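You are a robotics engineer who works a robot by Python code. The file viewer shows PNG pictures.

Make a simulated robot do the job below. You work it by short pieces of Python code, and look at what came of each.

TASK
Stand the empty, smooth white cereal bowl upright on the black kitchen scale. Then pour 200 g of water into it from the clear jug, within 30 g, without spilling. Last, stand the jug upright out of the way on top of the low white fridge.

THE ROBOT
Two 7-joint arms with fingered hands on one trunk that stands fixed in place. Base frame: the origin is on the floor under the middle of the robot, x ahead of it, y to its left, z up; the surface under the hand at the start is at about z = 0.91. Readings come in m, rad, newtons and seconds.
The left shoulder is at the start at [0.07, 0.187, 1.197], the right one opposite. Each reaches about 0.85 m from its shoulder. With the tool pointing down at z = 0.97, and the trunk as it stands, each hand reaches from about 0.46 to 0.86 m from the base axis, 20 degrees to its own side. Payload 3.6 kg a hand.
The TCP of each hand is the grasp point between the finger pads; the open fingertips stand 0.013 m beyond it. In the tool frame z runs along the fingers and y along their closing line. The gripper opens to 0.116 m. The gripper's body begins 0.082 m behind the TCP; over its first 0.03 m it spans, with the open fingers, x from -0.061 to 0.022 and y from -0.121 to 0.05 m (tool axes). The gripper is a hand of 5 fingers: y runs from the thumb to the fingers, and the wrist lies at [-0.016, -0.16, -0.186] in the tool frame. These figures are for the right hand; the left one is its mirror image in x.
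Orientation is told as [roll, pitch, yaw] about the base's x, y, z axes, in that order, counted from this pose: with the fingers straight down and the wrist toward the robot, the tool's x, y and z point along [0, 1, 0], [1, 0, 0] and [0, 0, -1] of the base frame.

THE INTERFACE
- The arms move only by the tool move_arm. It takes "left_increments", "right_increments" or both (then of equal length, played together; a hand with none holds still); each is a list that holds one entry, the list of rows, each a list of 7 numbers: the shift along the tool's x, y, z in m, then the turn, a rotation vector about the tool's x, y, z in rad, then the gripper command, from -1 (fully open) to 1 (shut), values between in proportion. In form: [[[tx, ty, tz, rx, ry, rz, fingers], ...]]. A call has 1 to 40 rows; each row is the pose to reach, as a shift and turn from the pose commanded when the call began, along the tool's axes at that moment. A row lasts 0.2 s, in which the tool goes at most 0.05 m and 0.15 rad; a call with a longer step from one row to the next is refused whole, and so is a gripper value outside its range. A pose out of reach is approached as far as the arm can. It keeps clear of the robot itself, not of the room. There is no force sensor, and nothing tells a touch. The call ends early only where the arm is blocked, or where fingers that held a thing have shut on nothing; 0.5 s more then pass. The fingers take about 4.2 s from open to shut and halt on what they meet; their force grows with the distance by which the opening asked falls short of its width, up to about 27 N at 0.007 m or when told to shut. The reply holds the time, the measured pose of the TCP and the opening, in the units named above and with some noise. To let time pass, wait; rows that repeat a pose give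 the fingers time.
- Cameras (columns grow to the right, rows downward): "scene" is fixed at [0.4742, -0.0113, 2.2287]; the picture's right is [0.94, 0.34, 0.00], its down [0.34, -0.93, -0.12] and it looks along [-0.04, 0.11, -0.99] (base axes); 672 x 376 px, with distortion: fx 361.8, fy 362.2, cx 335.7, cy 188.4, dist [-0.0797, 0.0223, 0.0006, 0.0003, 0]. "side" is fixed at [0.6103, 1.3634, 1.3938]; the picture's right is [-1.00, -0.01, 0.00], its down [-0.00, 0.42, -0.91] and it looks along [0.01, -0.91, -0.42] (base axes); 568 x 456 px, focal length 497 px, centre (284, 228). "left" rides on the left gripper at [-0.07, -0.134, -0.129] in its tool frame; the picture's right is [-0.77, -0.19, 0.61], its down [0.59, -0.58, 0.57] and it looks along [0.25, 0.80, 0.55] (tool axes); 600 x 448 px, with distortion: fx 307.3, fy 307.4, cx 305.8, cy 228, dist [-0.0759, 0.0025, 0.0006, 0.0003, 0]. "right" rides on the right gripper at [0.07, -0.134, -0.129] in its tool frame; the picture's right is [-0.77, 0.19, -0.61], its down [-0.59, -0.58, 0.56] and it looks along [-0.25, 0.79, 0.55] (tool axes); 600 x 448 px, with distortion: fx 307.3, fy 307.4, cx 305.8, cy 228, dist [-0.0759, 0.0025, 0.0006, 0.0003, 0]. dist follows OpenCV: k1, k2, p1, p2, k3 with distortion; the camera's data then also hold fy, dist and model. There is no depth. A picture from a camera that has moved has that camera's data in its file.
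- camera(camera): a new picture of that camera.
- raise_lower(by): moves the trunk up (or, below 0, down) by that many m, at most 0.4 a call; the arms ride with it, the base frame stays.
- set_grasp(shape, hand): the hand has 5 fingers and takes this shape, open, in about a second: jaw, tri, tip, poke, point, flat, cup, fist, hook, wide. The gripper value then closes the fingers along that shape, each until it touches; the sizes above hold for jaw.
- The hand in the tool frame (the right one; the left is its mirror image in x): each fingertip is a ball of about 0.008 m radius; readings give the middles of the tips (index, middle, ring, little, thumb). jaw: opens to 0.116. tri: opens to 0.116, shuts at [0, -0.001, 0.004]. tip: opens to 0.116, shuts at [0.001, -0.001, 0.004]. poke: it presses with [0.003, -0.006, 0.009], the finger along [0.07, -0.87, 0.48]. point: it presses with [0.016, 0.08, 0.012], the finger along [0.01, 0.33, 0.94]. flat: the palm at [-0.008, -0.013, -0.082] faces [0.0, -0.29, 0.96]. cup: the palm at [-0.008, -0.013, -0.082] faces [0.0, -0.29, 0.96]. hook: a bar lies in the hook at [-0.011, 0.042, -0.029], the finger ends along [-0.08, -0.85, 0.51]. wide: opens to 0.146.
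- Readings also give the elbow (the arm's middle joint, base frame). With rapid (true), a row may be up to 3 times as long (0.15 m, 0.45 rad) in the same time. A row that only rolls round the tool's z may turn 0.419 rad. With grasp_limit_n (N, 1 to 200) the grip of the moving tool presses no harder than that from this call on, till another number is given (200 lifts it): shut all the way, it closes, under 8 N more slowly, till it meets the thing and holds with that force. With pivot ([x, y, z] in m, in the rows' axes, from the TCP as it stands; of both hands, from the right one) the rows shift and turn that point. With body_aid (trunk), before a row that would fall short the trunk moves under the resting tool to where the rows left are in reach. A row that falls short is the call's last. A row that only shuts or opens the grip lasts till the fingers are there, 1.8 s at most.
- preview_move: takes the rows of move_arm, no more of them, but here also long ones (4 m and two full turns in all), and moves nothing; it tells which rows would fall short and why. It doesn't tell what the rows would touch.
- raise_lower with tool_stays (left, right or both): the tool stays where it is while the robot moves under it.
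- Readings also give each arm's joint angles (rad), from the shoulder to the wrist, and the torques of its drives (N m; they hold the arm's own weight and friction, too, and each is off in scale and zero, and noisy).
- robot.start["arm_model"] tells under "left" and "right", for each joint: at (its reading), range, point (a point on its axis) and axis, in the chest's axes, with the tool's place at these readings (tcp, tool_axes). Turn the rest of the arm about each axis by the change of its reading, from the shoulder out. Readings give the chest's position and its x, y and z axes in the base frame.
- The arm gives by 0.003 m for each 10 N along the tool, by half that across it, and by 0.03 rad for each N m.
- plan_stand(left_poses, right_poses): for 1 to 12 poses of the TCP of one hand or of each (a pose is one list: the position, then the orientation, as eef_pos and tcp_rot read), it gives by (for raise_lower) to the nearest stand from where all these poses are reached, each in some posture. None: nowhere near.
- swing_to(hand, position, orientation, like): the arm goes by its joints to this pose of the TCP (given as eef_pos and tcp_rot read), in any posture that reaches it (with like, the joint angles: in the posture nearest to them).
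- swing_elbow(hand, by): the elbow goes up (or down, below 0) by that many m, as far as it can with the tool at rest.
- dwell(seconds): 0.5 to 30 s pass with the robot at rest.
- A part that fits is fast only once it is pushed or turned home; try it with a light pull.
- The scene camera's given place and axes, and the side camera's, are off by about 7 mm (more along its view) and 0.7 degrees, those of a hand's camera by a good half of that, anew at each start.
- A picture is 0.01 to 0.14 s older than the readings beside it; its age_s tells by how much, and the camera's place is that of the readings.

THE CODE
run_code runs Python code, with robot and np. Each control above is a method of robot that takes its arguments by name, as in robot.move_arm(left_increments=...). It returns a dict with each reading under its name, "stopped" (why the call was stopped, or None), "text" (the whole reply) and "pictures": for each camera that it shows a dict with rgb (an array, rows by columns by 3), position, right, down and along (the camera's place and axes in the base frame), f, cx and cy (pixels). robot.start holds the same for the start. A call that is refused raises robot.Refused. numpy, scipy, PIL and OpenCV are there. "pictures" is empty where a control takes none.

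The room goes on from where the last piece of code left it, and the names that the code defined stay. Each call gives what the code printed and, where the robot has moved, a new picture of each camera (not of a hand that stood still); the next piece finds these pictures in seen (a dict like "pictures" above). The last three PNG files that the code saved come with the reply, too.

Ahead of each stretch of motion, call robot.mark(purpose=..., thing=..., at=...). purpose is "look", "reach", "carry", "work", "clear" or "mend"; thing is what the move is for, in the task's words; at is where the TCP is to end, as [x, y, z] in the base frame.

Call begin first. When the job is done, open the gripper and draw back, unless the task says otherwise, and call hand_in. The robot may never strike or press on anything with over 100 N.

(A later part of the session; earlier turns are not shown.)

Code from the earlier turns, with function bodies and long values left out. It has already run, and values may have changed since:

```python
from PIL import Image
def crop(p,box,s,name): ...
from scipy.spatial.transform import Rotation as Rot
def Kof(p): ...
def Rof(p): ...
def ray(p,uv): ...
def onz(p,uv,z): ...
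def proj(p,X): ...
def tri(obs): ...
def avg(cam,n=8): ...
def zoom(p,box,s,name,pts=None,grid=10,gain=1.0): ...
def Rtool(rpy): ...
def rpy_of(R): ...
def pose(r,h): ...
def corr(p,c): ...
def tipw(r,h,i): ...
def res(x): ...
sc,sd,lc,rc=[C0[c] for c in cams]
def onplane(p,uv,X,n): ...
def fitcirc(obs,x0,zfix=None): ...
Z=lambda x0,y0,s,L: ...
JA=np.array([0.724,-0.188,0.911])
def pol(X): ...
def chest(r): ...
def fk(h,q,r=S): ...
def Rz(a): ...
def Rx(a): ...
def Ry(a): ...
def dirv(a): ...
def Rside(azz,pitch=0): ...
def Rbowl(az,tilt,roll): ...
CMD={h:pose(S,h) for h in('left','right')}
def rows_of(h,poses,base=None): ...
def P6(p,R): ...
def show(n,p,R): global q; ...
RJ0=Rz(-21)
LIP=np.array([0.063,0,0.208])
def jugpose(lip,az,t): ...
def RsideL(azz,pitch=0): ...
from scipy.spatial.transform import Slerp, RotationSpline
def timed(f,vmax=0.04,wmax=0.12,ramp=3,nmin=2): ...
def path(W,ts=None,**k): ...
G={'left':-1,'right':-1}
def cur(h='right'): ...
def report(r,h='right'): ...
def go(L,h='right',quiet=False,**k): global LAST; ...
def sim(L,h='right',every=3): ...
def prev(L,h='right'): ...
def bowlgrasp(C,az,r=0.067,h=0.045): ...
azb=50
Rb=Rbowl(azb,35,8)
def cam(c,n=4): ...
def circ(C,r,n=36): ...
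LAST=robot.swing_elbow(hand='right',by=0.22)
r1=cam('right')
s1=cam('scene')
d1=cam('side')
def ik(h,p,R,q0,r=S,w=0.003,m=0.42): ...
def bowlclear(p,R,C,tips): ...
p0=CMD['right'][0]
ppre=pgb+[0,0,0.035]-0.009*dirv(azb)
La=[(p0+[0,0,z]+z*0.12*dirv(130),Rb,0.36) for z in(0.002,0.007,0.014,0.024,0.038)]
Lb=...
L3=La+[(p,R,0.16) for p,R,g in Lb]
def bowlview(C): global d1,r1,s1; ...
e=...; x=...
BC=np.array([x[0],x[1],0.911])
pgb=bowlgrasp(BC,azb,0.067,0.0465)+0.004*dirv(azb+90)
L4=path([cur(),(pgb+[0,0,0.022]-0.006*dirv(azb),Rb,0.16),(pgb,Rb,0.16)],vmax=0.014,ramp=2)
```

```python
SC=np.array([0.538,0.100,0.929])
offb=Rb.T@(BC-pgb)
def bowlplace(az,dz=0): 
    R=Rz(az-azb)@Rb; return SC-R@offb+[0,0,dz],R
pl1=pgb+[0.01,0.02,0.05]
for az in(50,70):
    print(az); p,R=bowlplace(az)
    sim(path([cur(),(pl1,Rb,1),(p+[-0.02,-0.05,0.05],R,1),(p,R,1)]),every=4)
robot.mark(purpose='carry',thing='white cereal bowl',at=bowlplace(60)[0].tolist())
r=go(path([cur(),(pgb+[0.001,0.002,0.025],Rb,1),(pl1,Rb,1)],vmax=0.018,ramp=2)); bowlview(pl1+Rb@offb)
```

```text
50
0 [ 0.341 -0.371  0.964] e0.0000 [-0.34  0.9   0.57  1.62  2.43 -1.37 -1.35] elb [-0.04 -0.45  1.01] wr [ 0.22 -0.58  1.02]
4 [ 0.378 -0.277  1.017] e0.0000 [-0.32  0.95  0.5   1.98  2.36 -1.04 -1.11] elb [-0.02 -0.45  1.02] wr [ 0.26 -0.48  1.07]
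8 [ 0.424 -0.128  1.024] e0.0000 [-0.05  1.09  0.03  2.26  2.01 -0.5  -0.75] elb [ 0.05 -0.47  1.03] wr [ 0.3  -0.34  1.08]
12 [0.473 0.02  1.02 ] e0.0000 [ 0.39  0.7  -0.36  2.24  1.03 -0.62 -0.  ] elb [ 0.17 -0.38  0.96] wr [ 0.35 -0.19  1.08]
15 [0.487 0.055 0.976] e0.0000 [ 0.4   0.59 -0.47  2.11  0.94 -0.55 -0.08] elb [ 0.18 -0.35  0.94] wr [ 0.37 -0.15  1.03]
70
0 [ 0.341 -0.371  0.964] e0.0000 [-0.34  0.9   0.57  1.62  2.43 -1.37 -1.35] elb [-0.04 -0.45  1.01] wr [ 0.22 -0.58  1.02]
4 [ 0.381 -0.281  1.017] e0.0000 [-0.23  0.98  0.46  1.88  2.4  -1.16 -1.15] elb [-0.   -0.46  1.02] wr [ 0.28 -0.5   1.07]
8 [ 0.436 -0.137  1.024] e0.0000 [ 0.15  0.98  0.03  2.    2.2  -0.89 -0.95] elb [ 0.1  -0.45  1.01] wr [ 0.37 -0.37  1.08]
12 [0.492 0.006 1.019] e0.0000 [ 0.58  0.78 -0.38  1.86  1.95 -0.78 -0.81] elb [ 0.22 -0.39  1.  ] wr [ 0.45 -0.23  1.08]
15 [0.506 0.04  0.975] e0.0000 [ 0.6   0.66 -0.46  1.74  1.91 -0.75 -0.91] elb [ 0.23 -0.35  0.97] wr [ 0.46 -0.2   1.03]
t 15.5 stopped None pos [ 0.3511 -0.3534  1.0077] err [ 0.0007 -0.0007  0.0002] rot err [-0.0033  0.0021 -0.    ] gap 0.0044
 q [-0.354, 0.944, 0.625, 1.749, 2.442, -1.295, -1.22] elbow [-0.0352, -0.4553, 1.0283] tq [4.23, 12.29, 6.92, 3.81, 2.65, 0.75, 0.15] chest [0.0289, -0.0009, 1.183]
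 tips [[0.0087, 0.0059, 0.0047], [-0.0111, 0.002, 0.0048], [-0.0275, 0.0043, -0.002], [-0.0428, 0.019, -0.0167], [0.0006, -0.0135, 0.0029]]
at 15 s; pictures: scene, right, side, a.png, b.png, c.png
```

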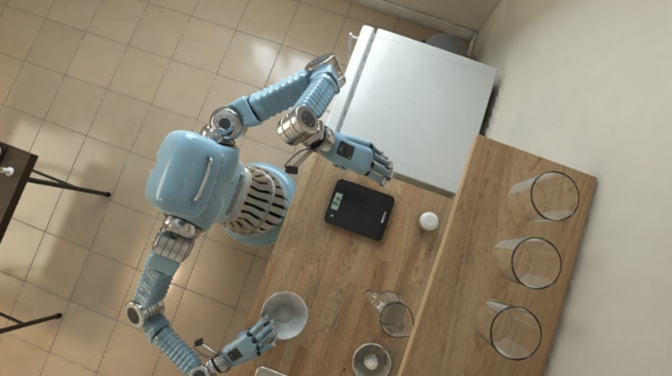

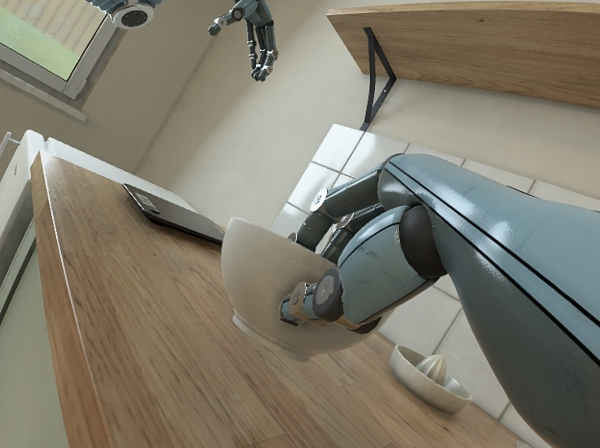

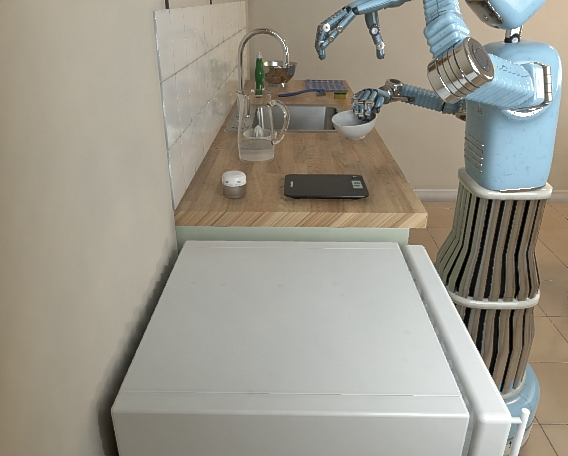

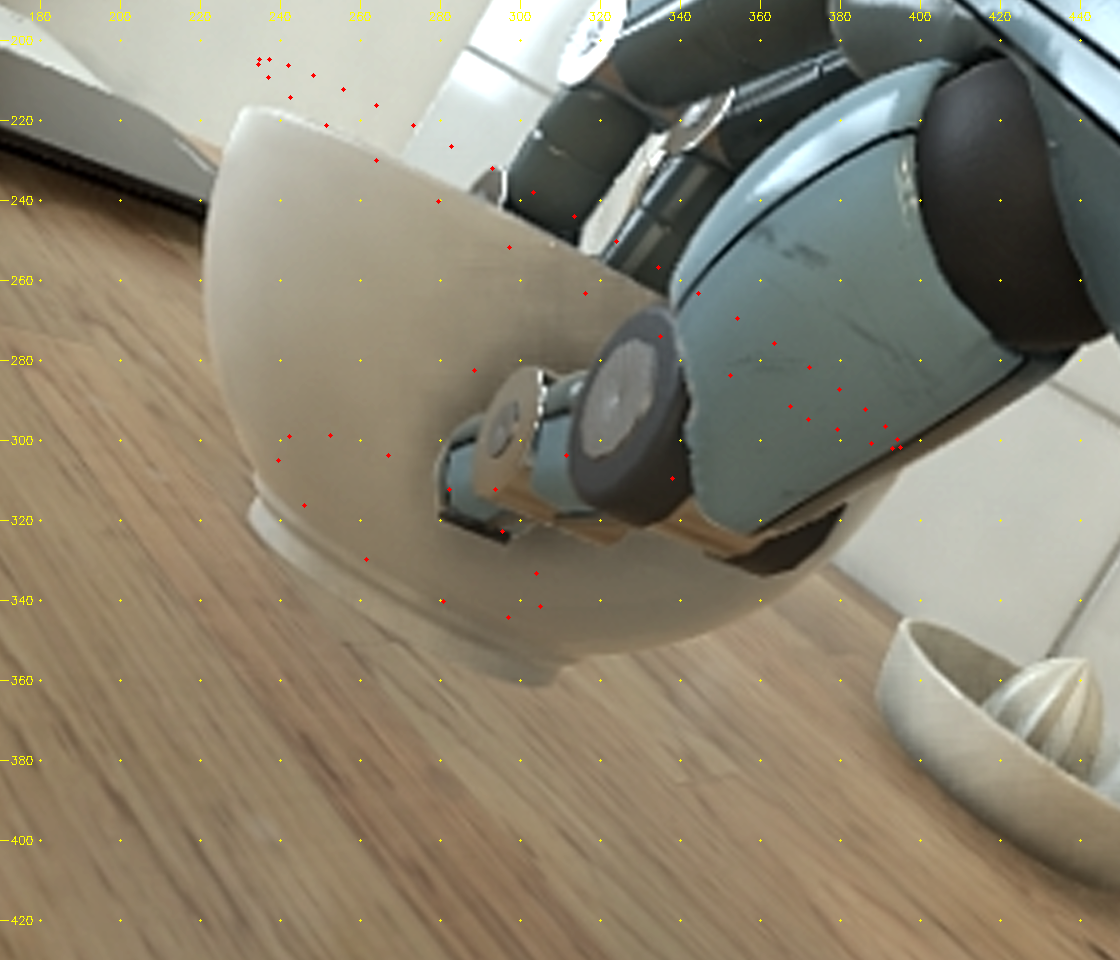

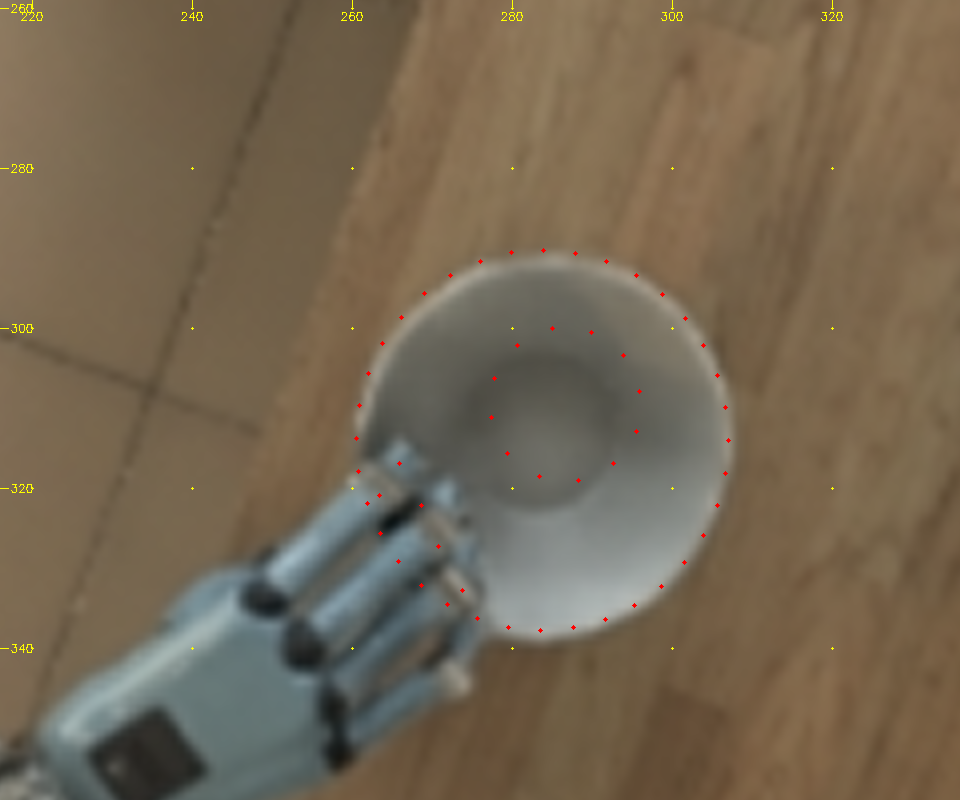

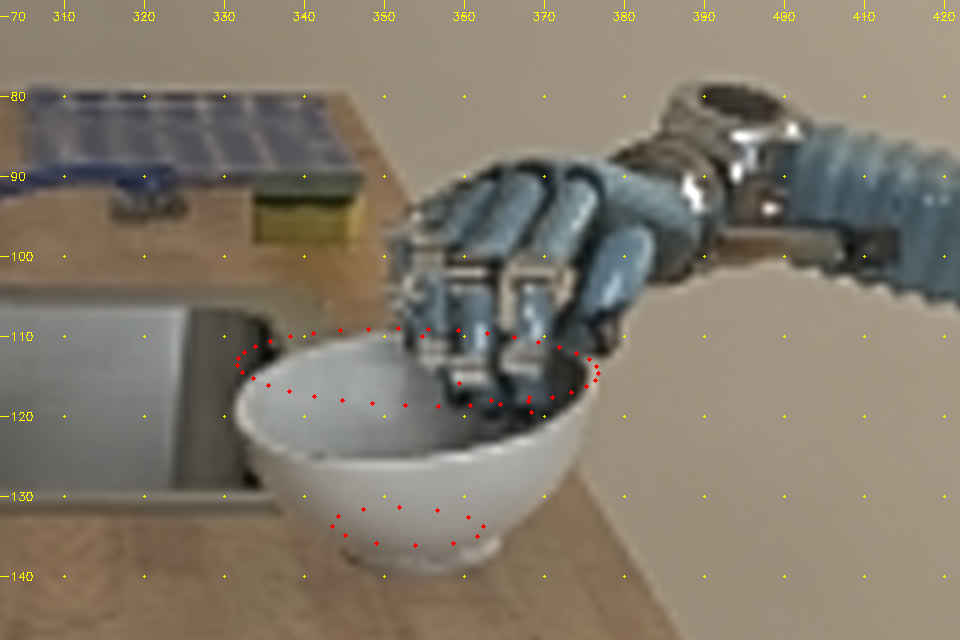

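```python
azp=58
Rp=Rbowl(azp,43,8); pp=bowlplace(azp)[0]
L5=path([cur(),((pl1+pp)/2+[0,0,0.045],Rbowl(54,41,8),1),(pp+[0,0,0.055],Rp,1)],vmax=0.035,ramp=3)
sim(L5)
q=np.array(LAST['right_joint angles'])
def armclear(pts):
    # distance of the upper arm / forearm axis from the counter box, less its radius
    out=[]
    for a,b,r0,r1_ in((pts[2],pts[3],0.05,0.062),(pts[3],pts[5],0.05,0.04)):
        for s in np.linspace(0,1,11):
            X=a+(b-a)*s; d=np.maximum(0,[0.279-X[0],X[1]-0.248,X[2]-0.911]); out.append(np.linalg.norm(d)-(r0+(r1_-r0)*s))
    return min(out)
cl=[]
for p,R,g in L5:
    q,e=ik('right',p,R,q); cl.append(armclear(fk('right',q)[2]))
print(np.round(cl,3))
if min(cl)>0.02:
    robot.mark(purpose='carry',thing='white cereal bowl',at=pp.tolist())
    r=go(L5)
```

```text
0 [ 0.352 -0.348  1.009] e0.0000 [-0.35  0.94  0.62  1.77  2.44 -1.28 -1.22] elb [-0.03 -0.45  1.02] wr [ 0.23 -0.56  1.07]
3 [ 0.378 -0.277  1.024] e0.0000 [-0.29  0.92  0.51  1.95  2.38 -1.08 -1.13] elb [-0.02 -0.45  1.01] wr [ 0.26 -0.49  1.07]
6 [ 0.411 -0.184  1.036] e0.0000 [-0.13  0.93  0.27  2.11  2.26 -0.83 -1.01] elb [ 0.02 -0.45  1.  ] wr [ 0.3  -0.4   1.07]
9 [ 0.444 -0.091  1.036] e0.0000 [ 0.12  0.92 -0.06  2.16  2.04 -0.59 -0.86] elb [ 0.09 -0.44  0.99] wr [ 0.34 -0.31  1.07]
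12 [0.477 0.002 1.034] e0.0000 [ 0.41  0.84 -0.4   2.1   1.73 -0.41 -0.62] elb [ 0.17 -0.41  0.99] wr [ 0.38 -0.22  1.06]
15 [0.494 0.048 1.03 ] e0.0000 [ 0.53  0.75 -0.51  2.03  1.57 -0.37 -0.51] elb [ 0.21 -0.38  0.98] wr [ 0.4  -0.18  1.05]
[0.121 0.121 0.121 0.12  0.118 0.114 0.108 0.1   0.094 0.087 0.079 0.07  0.06  0.051 0.041 0.038]
t 19.4 stopped None pos [0.4948 0.0474 1.0285] err [ 0.0008 -0.0011 -0.002 ] rot err [0.     0.0029 0.002 ] gap 0.0092
 q [0.586, 0.84, -0.611, 2.033, 1.662, -0.265, -0.536] elbow [0.2158, -0.3925, 1.0054] tq [14.65, 4.97, 8.09, 5.84, 0.38, 2.2, 0.17] chest [0.0291, -0.0005, 1.1829]
 tips [[0.007, 0.0062, 0.005], [-0.0111, 0.002, 0.0048], [-0.0275, 0.0043, -0.002], [-0.0432, 0.0178, -0.0158], [0.0, -0.0134, 0.003]]
at 19 s; pictures: scene, right, side
```

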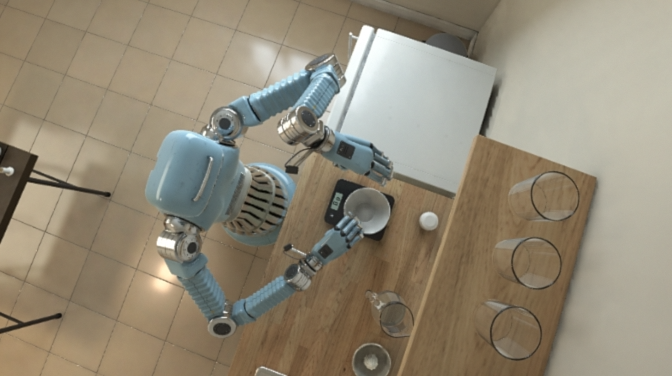

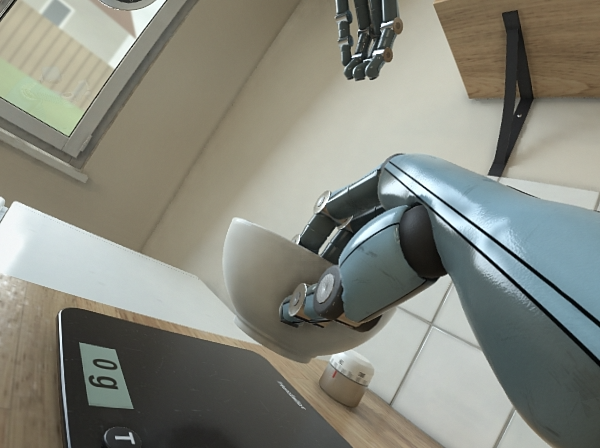

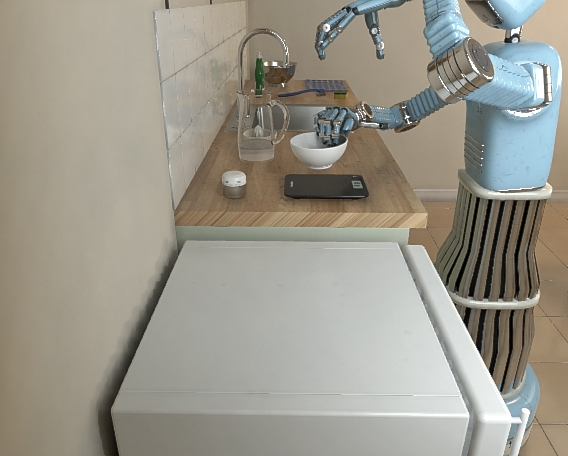

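```python
l1=cam('left');r1=cam('right');s1=cam('scene');d1=cam('side')
C=SC+[0,0,0.05]
pts=np.r_[circ(C+[0,0,0.068],0.0748),circ(C,0.032,12)]
zoom(l1,(380,220,600,448),4.5,'a.png',proj(l1,pts),grid=20)
zoom(d1,(270,100,390,205),9,'b.png',proj(d1,pts))
zoom(r1,(190,190,430,400),4,'c.png',proj(r1,pts),grid=20)
q=np.array(LAST['right_joint angles'])
for dz in(0.04,0.02,0.0):
    q,e=ik('right',pp+[0,0,dz],Rp,q); pts_=fk('right',q)[2]; print(q.round(2),pts_[3],pts_[5],armclear(pts_))
```

```text
[ 0.55  0.8  -0.6   2.01  1.7  -0.28 -0.63] [ 0.2087 -0.3886  0.9902] [ 0.4016 -0.1785  1.0396] 0.04392155210453777
[ 0.5   0.74 -0.57  1.97  1.76 -0.33 -0.76] [ 0.1973 -0.378   0.9721] [ 0.4016 -0.1785  1.0197] 0.03107820707075376
[ 0.45  0.69 -0.54  1.93  1.81 -0.37 -0.88] [ 0.186  -0.3668  0.956 ] [ 0.4017 -0.1785  0.9996] 0.016835635469368795
at 19 s; pictures: a.png, b.png, c.png
```

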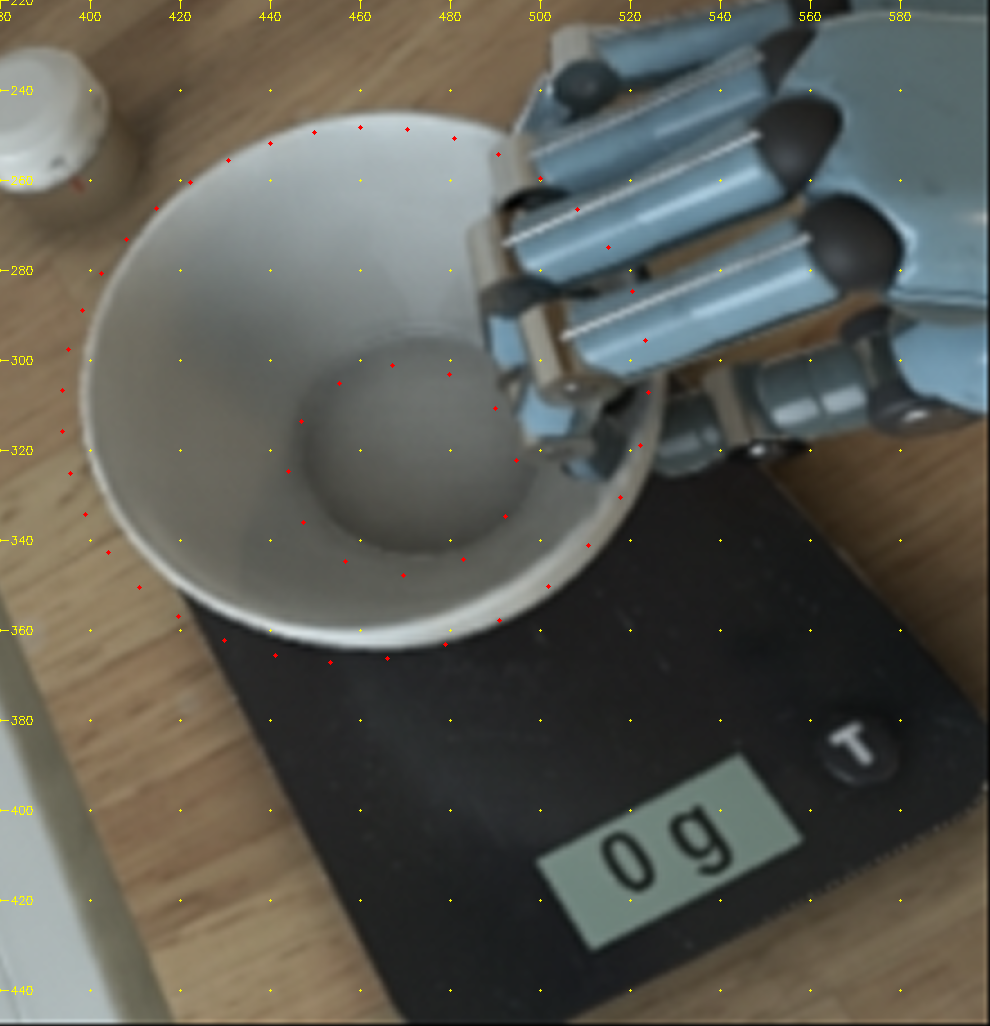

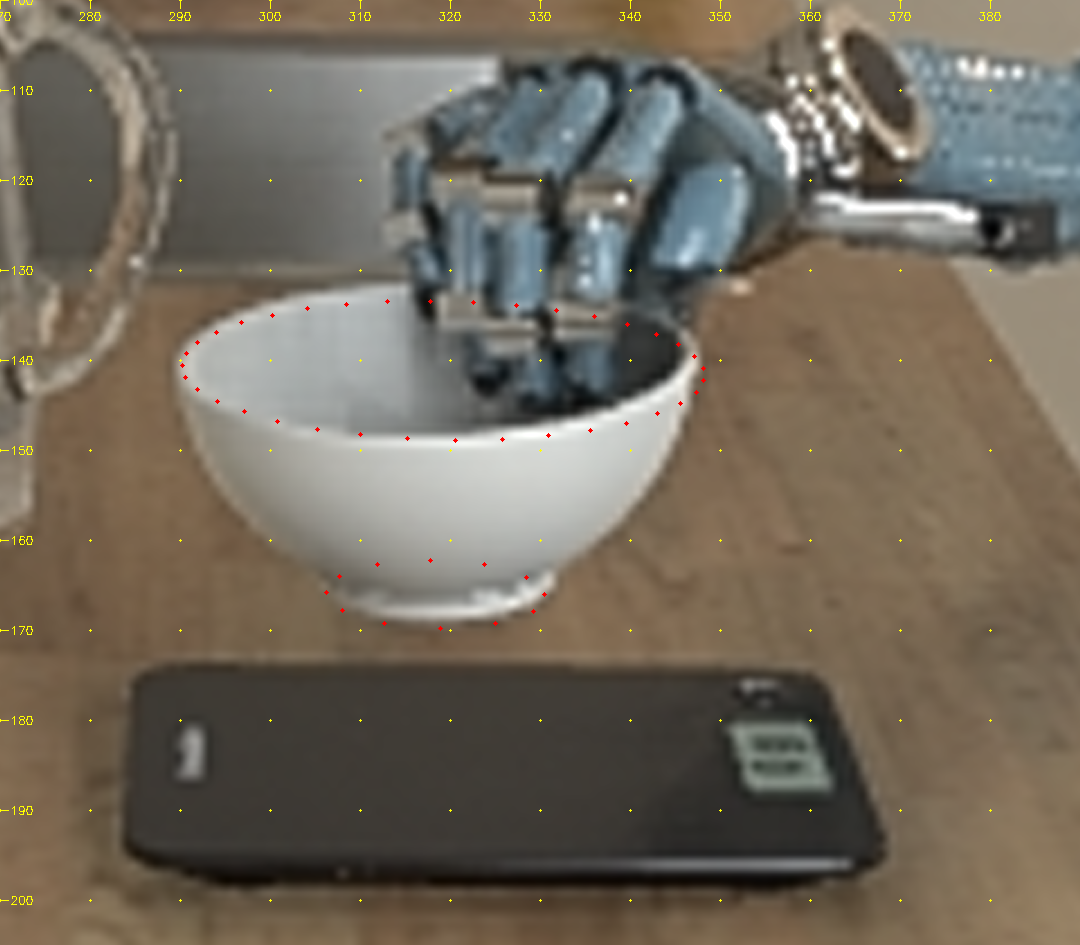

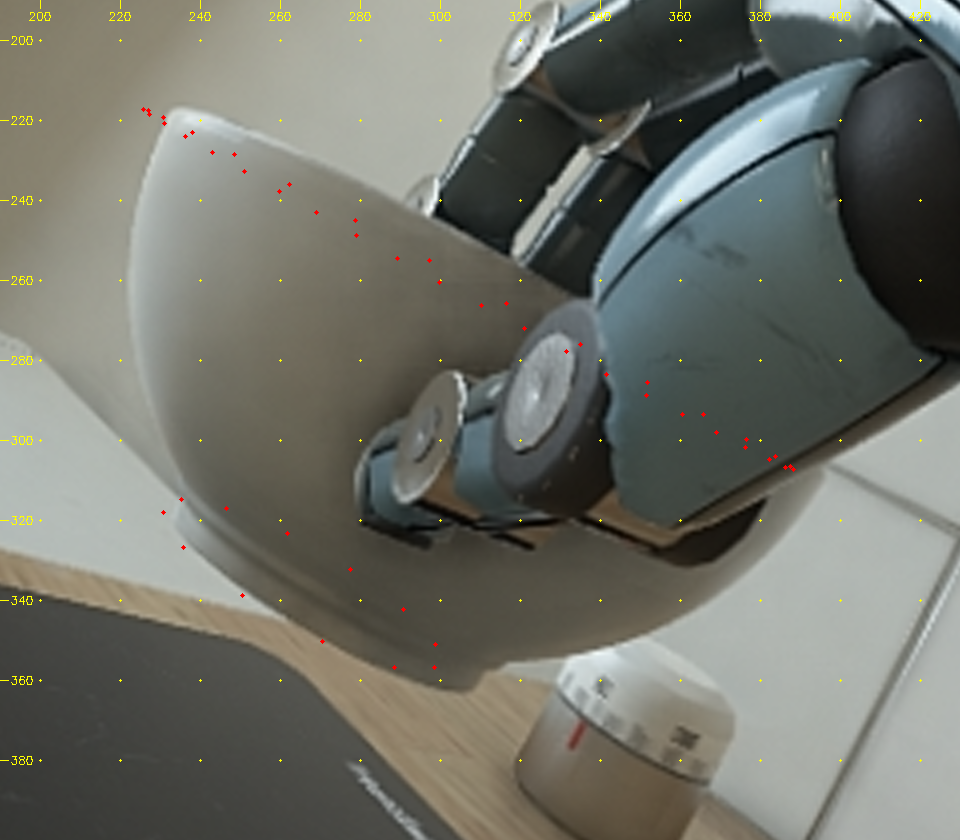

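```python
pdown=CMD['right'][0]+[0,0.003,-0.0535]
Ld=path([cur(),(pdown+[0,0,0.004],Rp,1)],vmax=0.014,ramp=2)+[(pdown,Rp,1)]
r=go(Ld)
l1=cam('left',2);d1=cam('side')
pts=np.r_[circ(SC+[0,0,0.068],0.0748),circ(SC,0.032,12)]
zoom(l1,(380,220,600,448),3,'a.png',proj(l1,pts),grid=20)
zoom(d1,(270,100,460,205),6,'b.png',proj(d1,pts))
```

```text
t 21.1 stopped None pos [0.496  0.0502 0.9766] err [ 0.002  -0.0013 -0.0004] rot err [0.0008 0.0041 0.0024] gap 0.0053
 q [0.457, 0.689, -0.546, 1.932, 1.803, -0.365, -0.866] elbow [0.1889, -0.3678, 0.9591] tq [13.29, 3.23, 6.68, 7.06, 0.9, 1.54, 0.19] chest [0.0287, 0.0003, 1.1827]
 tips [[0.0078, 0.0054, 0.004], [-0.0112, 0.0007, 0.0031], [-0.0275, 0.0043, -0.002], [-0.0438, 0.0182, -0.0165], [0.0001, -0.0145, 0.003]]
at 21 s; pictures: scene, right, side, a.png, b.png
```

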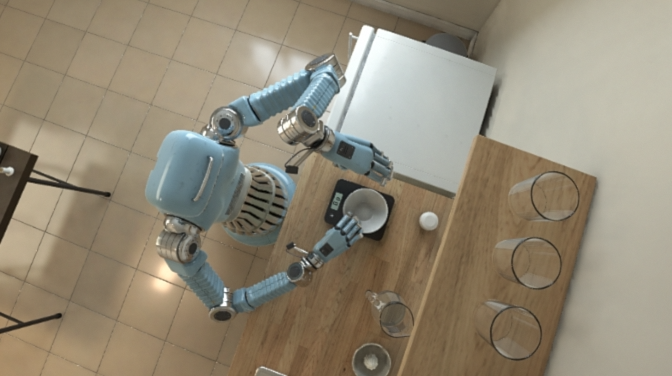

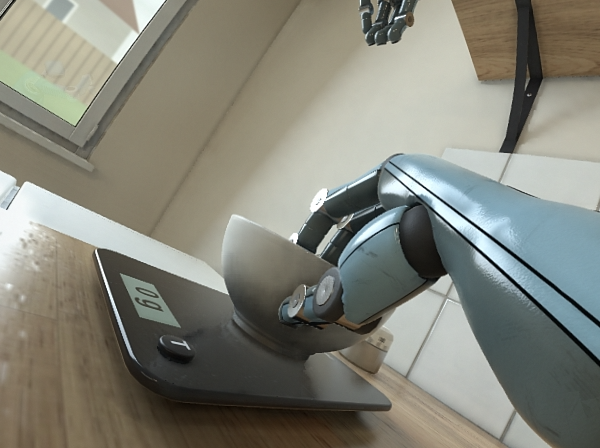

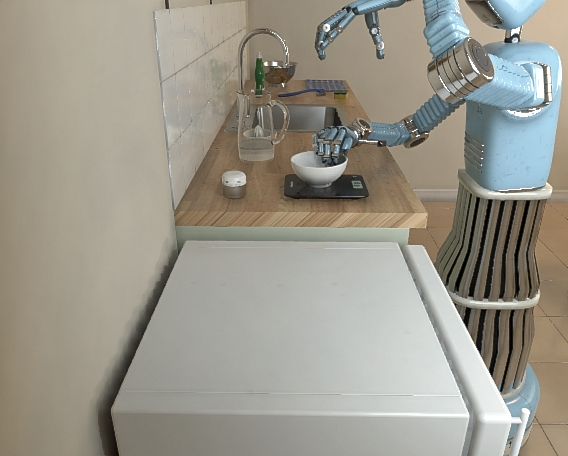

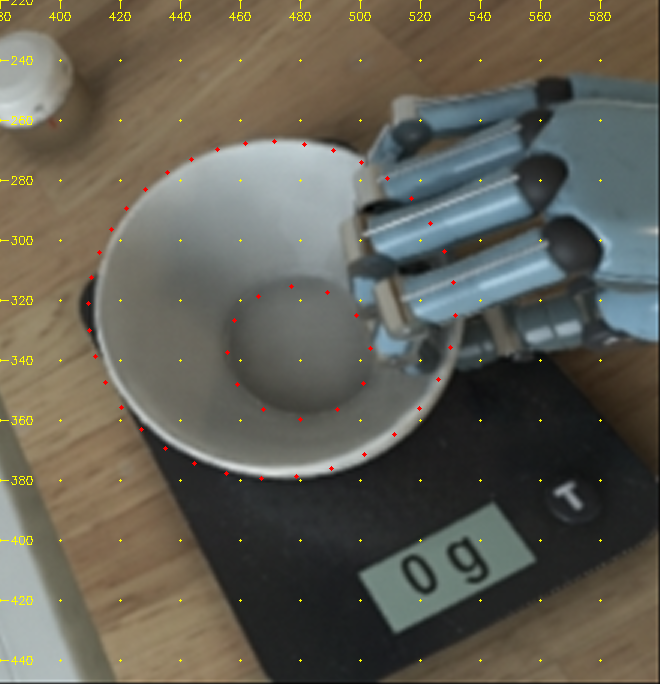

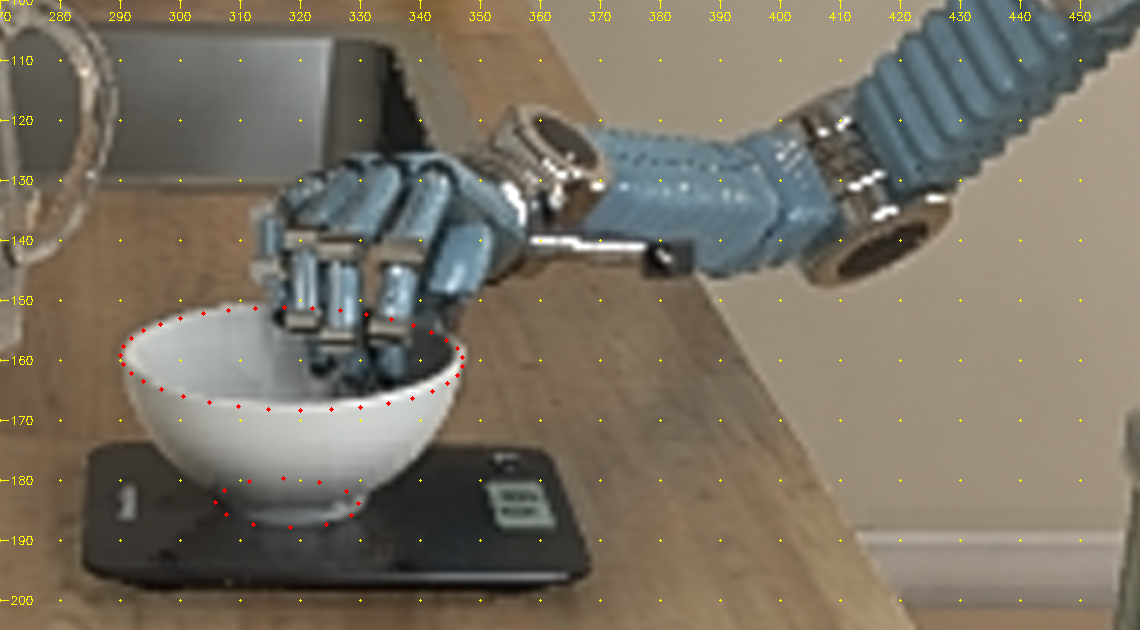

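```python
pcl=pdown+[0,0,0.11]-0.05*dirv(azp)+[0.01,-0.03,0]
robot.mark(purpose='clear',thing='white cereal bowl',at=pcl.tolist())
r=go([(pdown,Rp,0.2)])
l1=cam('left',1); zoom(l1,(380,220,600,448),3,'a.png',grid=20)
Lc=path([cur(),(pdown+[0,0,0.05]-0.011*dirv(azp),Rp,0.2),(pcl,Rbowl(azp,36,8),-0.4)],vmax=0.025,ramp=2)
cl=np.array([bowlclear(p,R,SC,LAST['right_fingertips']) for p,R,g in Lc]);print(cl)
if r['right_finger_gap']>0.04 and cl.min()>0.001: r=go(Lc)
l1=cam('left',2); zoom(l1,(380,220,600,448),3,'b.png',proj(l1,pts),grid=20)
```

```text
t 22.7 stopped None pos [0.4955 0.0507 0.9768] err [ 0.0015 -0.0008 -0.0002] rot err [0.0008 0.0041 0.0024] gap 0.0462
 q [0.457, 0.689, -0.548, 1.932, 1.799, -0.363, -0.862] elbow [0.1889, -0.3678, 0.9591] tq [11.93, 4.48, 5.1, 5.78, 0.58, 0.99, 0.12] chest [0.0284, 0.0002, 1.1828]
 tips [[0.0082, 0.0309, 0.0049], [-0.0094, 0.0316, 0.0034], [-0.0264, 0.0319, -0.001], [-0.0433, 0.0344, -0.0163], [0.0003, -0.0316, 0.0049]]
[[0.018  0.024  0.021  0.0144 0.0122]
 [0.0246 0.0289 0.0276 0.029  0.0089]
 [0.0406 0.0427 0.0428 0.0498 0.0121]
 [0.058  0.0585 0.0595 0.0698 0.0309]
 [0.0737 0.0734 0.0752 0.088  0.0542]
 [0.0885 0.0881 0.0908 0.1054 0.0774]
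 [0.0995 0.0994 0.1027 0.1182 0.0945]
 [0.1032 0.1031 0.1067 0.1225 0.1002]]
t 24.8 stopped None pos [ 0.4769 -0.02    1.0872] err [-0.0006  0.0009  0.0002] rot err [-0.0009  0.0029 -0.0009] gap 0.083
 q [0.611, 1.14, -0.454, 2.164, 1.787, -0.382, -0.342] elbow [0.1964, -0.4527, 1.0786] tq [11.69, 7.64, 5.93, 1.97, 0.28, 1.6, 0.13] chest [0.0285, 0.0002, 1.1828]
 tips [[0.0089, 0.048, 0.005], [-0.0082, 0.0486, 0.0036], [-0.0269, 0.0484, 0.0], [-0.0435, 0.052, -0.0159], [0.0, -0.0499, 0.0055]]
at 25 s; pictures: scene, right, side, a.png, b.png
```

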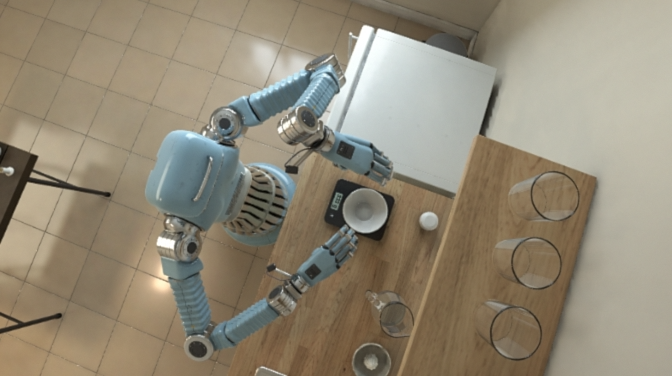

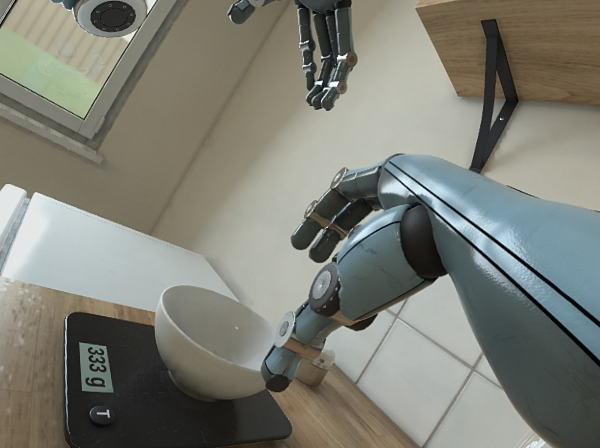

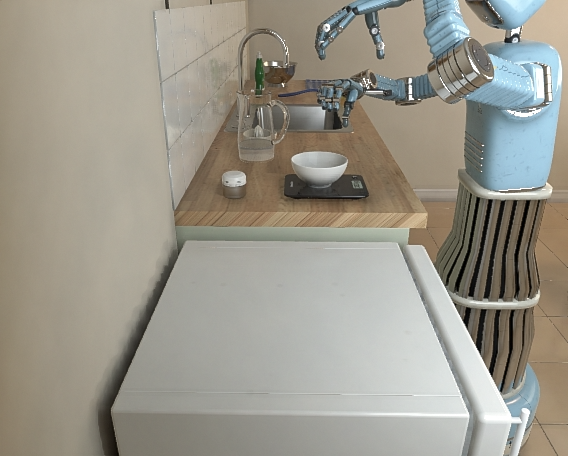

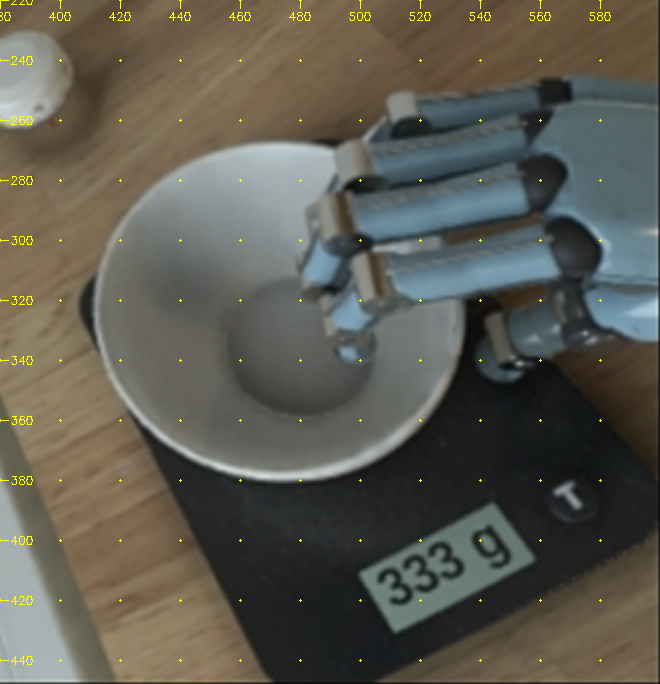

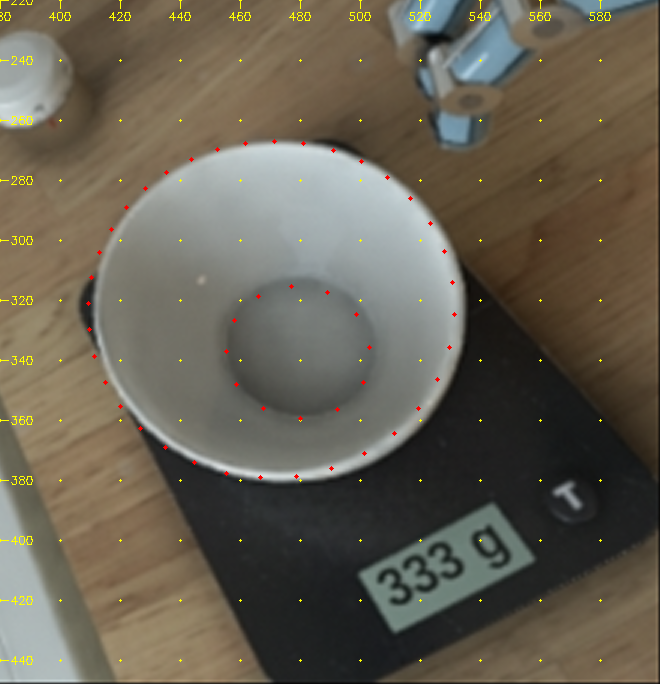

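```python
SC=np.array([0.537,0.098,0.929])
print('juicer tip',tri([(sc,np.array((370.5,362))),(sd,np.array((257.7,124.7)))]))
def chain(P,rs,n=4):
    o=[]
    for a,b,ra,rb in zip(P,P[1:],rs,rs[1:]):
        for s in np.linspace(0,1,n): o.append([*(np.array(a)*(1-s)+np.array(b)*s),ra*(1-s)+rb*s])
    return o
def handsph(y=0.075):
    d=y-0.066
    H=chain([(0,-y,0.0),(0,-0.062-d*.7,-0.021),(0,-0.048-d*.3,-0.05),(0,-0.048,-0.095)],[.009,.011,.013,.02])
    H+=chain([(.009,y,0),(.01,.067+d*.7,-.02),(.011,.055+d*.4,-.054),(.012,.017,-.089)],[.008,.009,.01,.012])
    H+=chain([(-.01,y,0),(-.011,.072+d*.7,-.02),(-.012,.062+d*.4,-.054),(-.013,.017,-.089)],[.008,.009,.01,.012])
    H+=chain([(-.028,y,-.004),(-.03,.072+d*.7,-.028),(-.032,.061+d*.4,-.06),(-.034,.014,-.089)],[.008,.009,.01,.012])
    H+=chain([(-.044,y,-.026),(-.047,.05+d*.7,-.04),(-.05,.032+d*.4,-.058),(-.05,.0015,-.091)],[.008,.009,.01,.011])
    for x in(0,-0.036): H+=chain([(x,0.0,-.102),(x,-.05,-.118),(-.016,-.1,-.135)],[.018,.024,.034],5)
    H+=chain([(-.016,-.1,-.135),(-.016,-.16,-.186)],[.035,.05])
    H+=chain([(.02,-.125,-.15),(.072,-.14,-.133)],[.01,.02])
    return np.array(H)
hprof=np.array([[0.048,0.175],[0.068,0.186],[0.085,0.182],[0.098,0.168],[0.106,0.143],[0.103,0.114],[0.093,0.087],[0.078,0.065],[0.057,0.057]])
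hprof=np.array([np.interp(np.linspace(0,8,60),range(9),hprof[:,i]) for i in(0,1)]).T
jh=[0,0.006,0.045,0.08,0.115,0.16,0.185,0.208];jr=[0.052,0.056,0.0578,0.0565,0.0535,0.0485,0.0477,0.050]
def jugclear(p,R,H,J=None,az=-21):
    J=JA if J is None else J
    X=(p+H[:,:3]@R.T-J)@Rz(az)
    body=np.hypot(np.maximum(0,np.hypot(X[:,0],X[:,1])-np.interp(X[:,2],jh,jr)),np.maximum(0,X[:,2]-0.208))-H[:,3]
    dh=np.min(np.linalg.norm(np.c_[-X[:,0],X[:,2]][:,None]-hprof[None],axis=2),1)
    hd=np.hypot(dh,np.maximum(0,np.abs(X[:,1])-0.005))-0.008-H[:,3]
    return body.min(),hd.min()
AZG=68; Rg=Rside(AZG,10); pg=JA+[0,0,0.126]+0.007*dirv(AZG)
Tp=RJ0.T@(pg-JA); TR=RJ0.T@Rg
ppj=pg-0.088*dirv(AZG)+[0,0,0.012]
W=[cur(),(np.array([0.515,-0.17,1.10]),Slerp([0,1],Rot.from_matrix([cur()[1],Rg]))(0.35).as_matrix(),-0.85),(np.array([0.575,-0.245,1.085]),Slerp([0,1],Rot.from_matrix([cur()[1],Rg]))(0.7).as_matrix(),-0.85),(ppj,Rg,-0.85)]
L6=path(W)
L7=path([(ppj,Rg,-.85),(pg,Rg,-.85)],vmax=0.02)
H=handsph()
def fullsim(L,q,jug=True,every=2):
    for i,(p,R,g) in enumerate(L):
        q,e=ik('right',p,R,q); P=fk('right',q)[2]
        if i%every==0 or i==len(L)-1: print(i,p.round(3),'e%.4f'%e,q.round(2),'elb',P[3].round(2),'wr',P[5].round(2),'arm %.3f'%armclear(P),np.round(jugclear(p,R,H),3) if jug else '')
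    return q
q=fullsim(L6+L7,np.array(LAST['right_joint angles']))
AZP=42; LP=SC-0.028*dirv(AZP)
def lipat(z,back=0): return np.r_[(LP-back*dirv(AZP))[:2],z]
L8=path([(pg,Rg,1),(pg+[0,0,0.04],Rg,1),(*jugpose(lipat(1.17,0.09),AZP,0),1),(*jugpose(lipat(1.12,0.03),AZP,35),1),(*jugpose(lipat(1.045),AZP,65),1),(*jugpose(lipat(1.022),AZP,86),1)])
q=fullsim(L8,q,False)
# volume that stays in the jug against tilt
g_=np.mgrid[-0.064:0.064:0.001,-0.06:0.06:0.002,0.0065:0.208:0.001].reshape(3,-1).T
ang=np.abs(np.arctan2(g_[:,1],g_[:,0]))
rin=np.interp(g_[:,2],jh,jr)-0.0028+0.014*np.clip((g_[:,2]-0.17)/0.038,0,1)**2*np.exp(-(ang/0.35)**2)
g_=g_[np.hypot(g_[:,0],g_[:,1])<rin]
print('now ml',(g_[:,2]<0.047).sum()*0.002)
print([(t,round((((g_-[0.061,0,0.208])@Ry(t).T)[:,2]<0).sum()*0.002)) for t in range(60,92,2)])
```

```text
juicer tip (array([ 0.726 , -0.3706,  0.975 ]), [[0.8, 0.3], [0.8, 0.1]])
0 [ 0.478 -0.027  1.088] e0.0000 [ 0.59  1.14 -0.43  2.16  1.81 -0.39 -0.37] elb [ 0.19 -0.45  1.08] wr [ 0.39 -0.25  1.14] arm 0.125 [0.176 0.136]
2 [ 0.487 -0.075  1.094] e0.0000 [ 0.42  1.13 -0.23  2.12  1.99 -0.44 -0.44] elb [ 0.16 -0.46  1.06] wr [ 0.38 -0.29  1.13] arm 0.130 [0.142 0.104]
4 [ 0.502 -0.137  1.099] e0.0000 [ 0.26  1.1  -0.05  2.04  2.14 -0.49 -0.44] elb [ 0.12 -0.47  1.05] wr [ 0.38 -0.35  1.12] arm 0.128 [0.094 0.065]
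6 [ 0.521 -0.182  1.1  ] e0.0000 [ 0.19  1.11  0.02  1.97  2.21 -0.46 -0.35] elb [ 0.11 -0.47  1.04] wr [ 0.38 -0.38  1.11] arm 0.126 [0.066 0.045]
8 [ 0.542 -0.218  1.095] e0.0000 [ 0.15  1.13  0.02  1.91  2.27 -0.38 -0.23] elb [ 0.1  -0.47  1.05] wr [ 0.38 -0.4   1.1 ] arm 0.123 [0.055 0.053]
10 [ 0.57  -0.243  1.086] e0.0000 [ 0.18  1.19 -0.07  1.86  2.31 -0.25 -0.08] elb [ 0.11 -0.48  1.06] wr [ 0.38 -0.4   1.09] arm 0.124 [0.046 0.067]
12 [ 0.613 -0.255  1.074] e0.0000 [ 0.34  1.26 -0.31  1.78  2.39 -0.08  0.09] elb [ 0.13 -0.48  1.09] wr [ 0.41 -0.4   1.08] arm 0.128 [0.035 0.079]
14 [ 0.67  -0.262  1.056] e0.0000 [ 0.61  1.26 -0.63  1.63  2.48  0.04  0.23] elb [ 0.18 -0.47  1.11] wr [ 0.46 -0.38  1.07] arm 0.118 [0.043 0.069]
16 [ 0.694 -0.263  1.049] e0.0000 [ 0.73  1.25 -0.76  1.56  2.48  0.07  0.32] elb [ 0.2  -0.46  1.11] wr [ 0.48 -0.38  1.07] arm 0.114 [0.05  0.063]
18 [ 0.698 -0.252  1.047] e0.0000 [ 0.77  1.24 -0.82  1.56  2.47  0.11  0.35] elb [ 0.21 -0.46  1.12] wr [ 0.48 -0.37  1.06] arm 0.113 [0.042 0.052]
20 [ 0.71  -0.222  1.043] e0.0000 [ 0.88  1.21 -0.96  1.56  2.49  0.19  0.36] elb [ 0.23 -0.45  1.12] wr [ 0.49 -0.34  1.06] arm 0.108 [0.023 0.025]
22 [ 0.722 -0.192  1.039] e0.0000 [ 0.99  1.16 -1.09  1.54  2.51  0.26  0.38] elb [ 0.25 -0.43  1.13] wr [ 0.5  -0.31  1.06] arm 0.104 [0.008 0.012]
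24 [ 0.727 -0.182  1.037] e0.0000 [ 1.04  1.14 -1.15  1.53  2.5   0.29  0.41] elb [ 0.26 -0.43  1.13] wr [ 0.51 -0.29  1.05] arm 0.102 [0.002 0.012]
0 [ 0.727 -0.182  1.043] e0.0000 [ 1.07  1.16 -1.19  1.54  2.5   0.3   0.43] elb [ 0.26 -0.43  1.14] wr [ 0.51 -0.29  1.06] arm 0.109 
2 [ 0.724 -0.18   1.078] e0.0000 [ 1.14  1.22 -1.22  1.55  2.49  0.22  0.5 ] elb [ 0.26 -0.43  1.17] wr [ 0.51 -0.31  1.09] arm 0.144 
4 [ 0.671 -0.156  1.083] e0.0000 [ 0.87  1.2  -0.82  1.61  2.42 -0.11  0.38] elb [ 0.23 -0.45  1.12] wr [ 0.49 -0.33  1.1 ] arm 0.148 
6 [ 0.601 -0.124  1.085] e0.0000 [ 0.71  1.24 -0.67  1.78  2.45 -0.22  0.32] elb [ 0.2  -0.46  1.11] wr [ 0.46 -0.32  1.1 ] arm 0.150 
8 [ 0.53  -0.09   1.086] e0.0000 [ 0.59  1.27 -0.57  1.95  2.46 -0.29  0.29] elb [ 0.18 -0.47  1.11] wr [ 0.42 -0.31  1.1 ] arm 0.149 
10 [ 0.46  -0.056  1.087] e0.0000 [ 0.51  1.27 -0.52  2.09  2.46 -0.37  0.27] elb [ 0.16 -0.48  1.1 ] wr [ 0.39 -0.29  1.1 ] arm 0.147 
12 [ 0.403 -0.023  1.088] e0.0000 [ 0.53  1.21 -0.52  2.12  2.46 -0.54  0.24] elb [ 0.17 -0.47  1.09] wr [ 0.38 -0.27  1.1 ] arm 0.138 
14 [ 0.4   -0.012  1.088] e0.0000 [ 0.72  1.24 -0.65  2.09  2.42 -0.63  0.44] elb [ 0.2  -0.46  1.12] wr [ 0.4  -0.26  1.13] arm 0.156 
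16 [ 0.408 -0.007  1.089] e0.0000 [ 0.95  1.28 -0.81  2.05  2.34 -0.72  0.75] elb [ 0.23 -0.46  1.15] wr [ 0.42 -0.24  1.17] arm 0.187 
18 [ 0.416 -0.001  1.089] e0.0000 [ 1.15  1.25 -0.93  1.97  2.28 -0.88  1.01] elb [ 0.26 -0.44  1.18] wr [ 0.45 -0.22  1.2 ] arm 0.208 
20 [0.426 0.007 1.079] e0.0000 [ 1.31  1.16 -1.04  1.84  2.26 -1.05  1.19] elb [ 0.29 -0.41  1.19] wr [ 0.48 -0.19  1.21] arm 0.222 
22 [0.435 0.016 1.068] e0.0000 [ 1.42  1.04 -1.13  1.68  2.27 -1.23  1.33] elb [ 0.32 -0.38  1.2 ] wr [ 0.51 -0.16  1.22] arm 0.231 
24 [0.443 0.022 1.071] e0.0000 [ 1.53  0.91 -1.2   1.48  2.31 -1.43  1.44] elb [ 0.35 -0.34  1.22] wr [ 0.55 -0.13  1.23] arm 0.244 
26 [0.447 0.026 1.078] e0.0000 [ 1.6   0.81 -1.25  1.33  2.35 -1.58  1.5 ] elb [ 0.36 -0.31  1.23] wr [ 0.57 -0.11  1.24] arm 0.250 
27 [0.447 0.027 1.079] e0.0000 [ 1.61  0.8  -1.26  1.31  2.36 -1.6   1.51] elb [ 0.36 -0.3   1.23] wr [ 0.57 -0.11  1.24] arm 0.251 
now ml 377.598
[(60, 833), (62, 755), (64, 675), (66, 594), (68, 515), (70, 439), (72, 366), (74, 297), (76, 233), (78, 173), (80, 120), (82, 75), (84, 37), (86, 11), (88, 0), (90, 0)]
at 25 s; pictures: none, as the robot has not moved
```

```python
robot.mark(purpose='reach',thing='clear jug',at=pg.tolist())
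LAST=robot.set_grasp(shape='wide',hand='right'); G['right']=-1; report(LAST)
L6=[(p,R,-0.86) for p,R,g in L6]
r=go(L6)
def jugpts(o,RJ):
    P=np.r_[circ([0,0,0.208],0.0495,24),circ([0,0,0.003],0.055,24),[LIP],np.c_[-hprof[::4,0],0*hprof[::4,0],hprof[::4,1]]]
    return o+P@RJ.T
def jugview(o,RJ):
    global r1,s1,d1,l1
    r1=cam('right'); s1=cam('scene'); d1=cam('side'); l1=cam('left')
    tips=np.array([tipw(LAST,'right',i) for i in range(5)]); pts=np.r_[jugpts(o,RJ),tips]; C=o+RJ@[0,0,0.1]
    zoom(r1,(150,90,450,430),3,'a.png',proj(r1,pts),grid=20)
    u,v=proj(s1,C)[0].astype(int);zoom(s1,(u-55,v-45,u+40,v+55),7,'t1.png',proj(s1,pts),grid=20)
    u,v=proj(d1,C)[0].astype(int);zoom(d1,(u-40,v-50,u+60,v+50),7,'t2.png',proj(d1,pts),grid=20)
    Image.fromarray(np.hstack([np.array(Image.open(n)) for n in('t1.png','t2.png')])).save('b.png')
    import os; os.remove('t1.png'); os.remove('t2.png')
    u,v=proj(l1,C)[0].astype(int);u=min(u,510);zoom(l1,(u-70,v-100,u+90,v+100),5,'c.png',proj(l1,pts),grid=20)
jugview(JA,RJ0)
```

```text
t 25.7 stopped None pos [ 0.477  -0.0199  1.0874] err [-0.0005  0.001   0.0004] rot err [0.0016 0.0032 0.0003] gap 0.1441
 q [0.613, 1.14, -0.454, 2.164, 1.785, -0.382, -0.342] elbow [0.1989, -0.4528, 1.0796] tq [11.31, 7.6, 7.05, 1.9, 0.35, 1.63, 0.16] chest [0.0284, 0.0001, 1.1828]
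 tips [[0.0088, 0.0798, -0.0044], [-0.0086, 0.081, -0.0041], [-0.0273, 0.0782, -0.0091], [-0.0442, 0.0747, -0.0296], [-0.0011, -0.0807, -0.0044]]
t 29.7 stopped None pos [ 0.6956 -0.2625  1.0494] err [0.0019 0.0006 0.0004] rot err [ 0.0009 -0.0025  0.002 ] gap 0.1351
 q [0.717, 1.237, -0.742, 1.55, 2.531, 0.061, 0.26] elbow [0.2028, -0.461, 1.1114] tq [14.71, 12.05, 8.8, 1.53, -0.43, 0.82, -0.17] chest [0.0277, 0.0006, 1.1829]
 tips [[0.0091, 0.0762, -0.0013], [-0.0097, 0.0759, -0.0009], [-0.0269, 0.0766, -0.0061], [-0.0434, 0.0733, -0.0284], [-0.0001, -0.0769, -0.0021]]
at 30 s; pictures: scene, right, side, a.png, b.png, c.png
```

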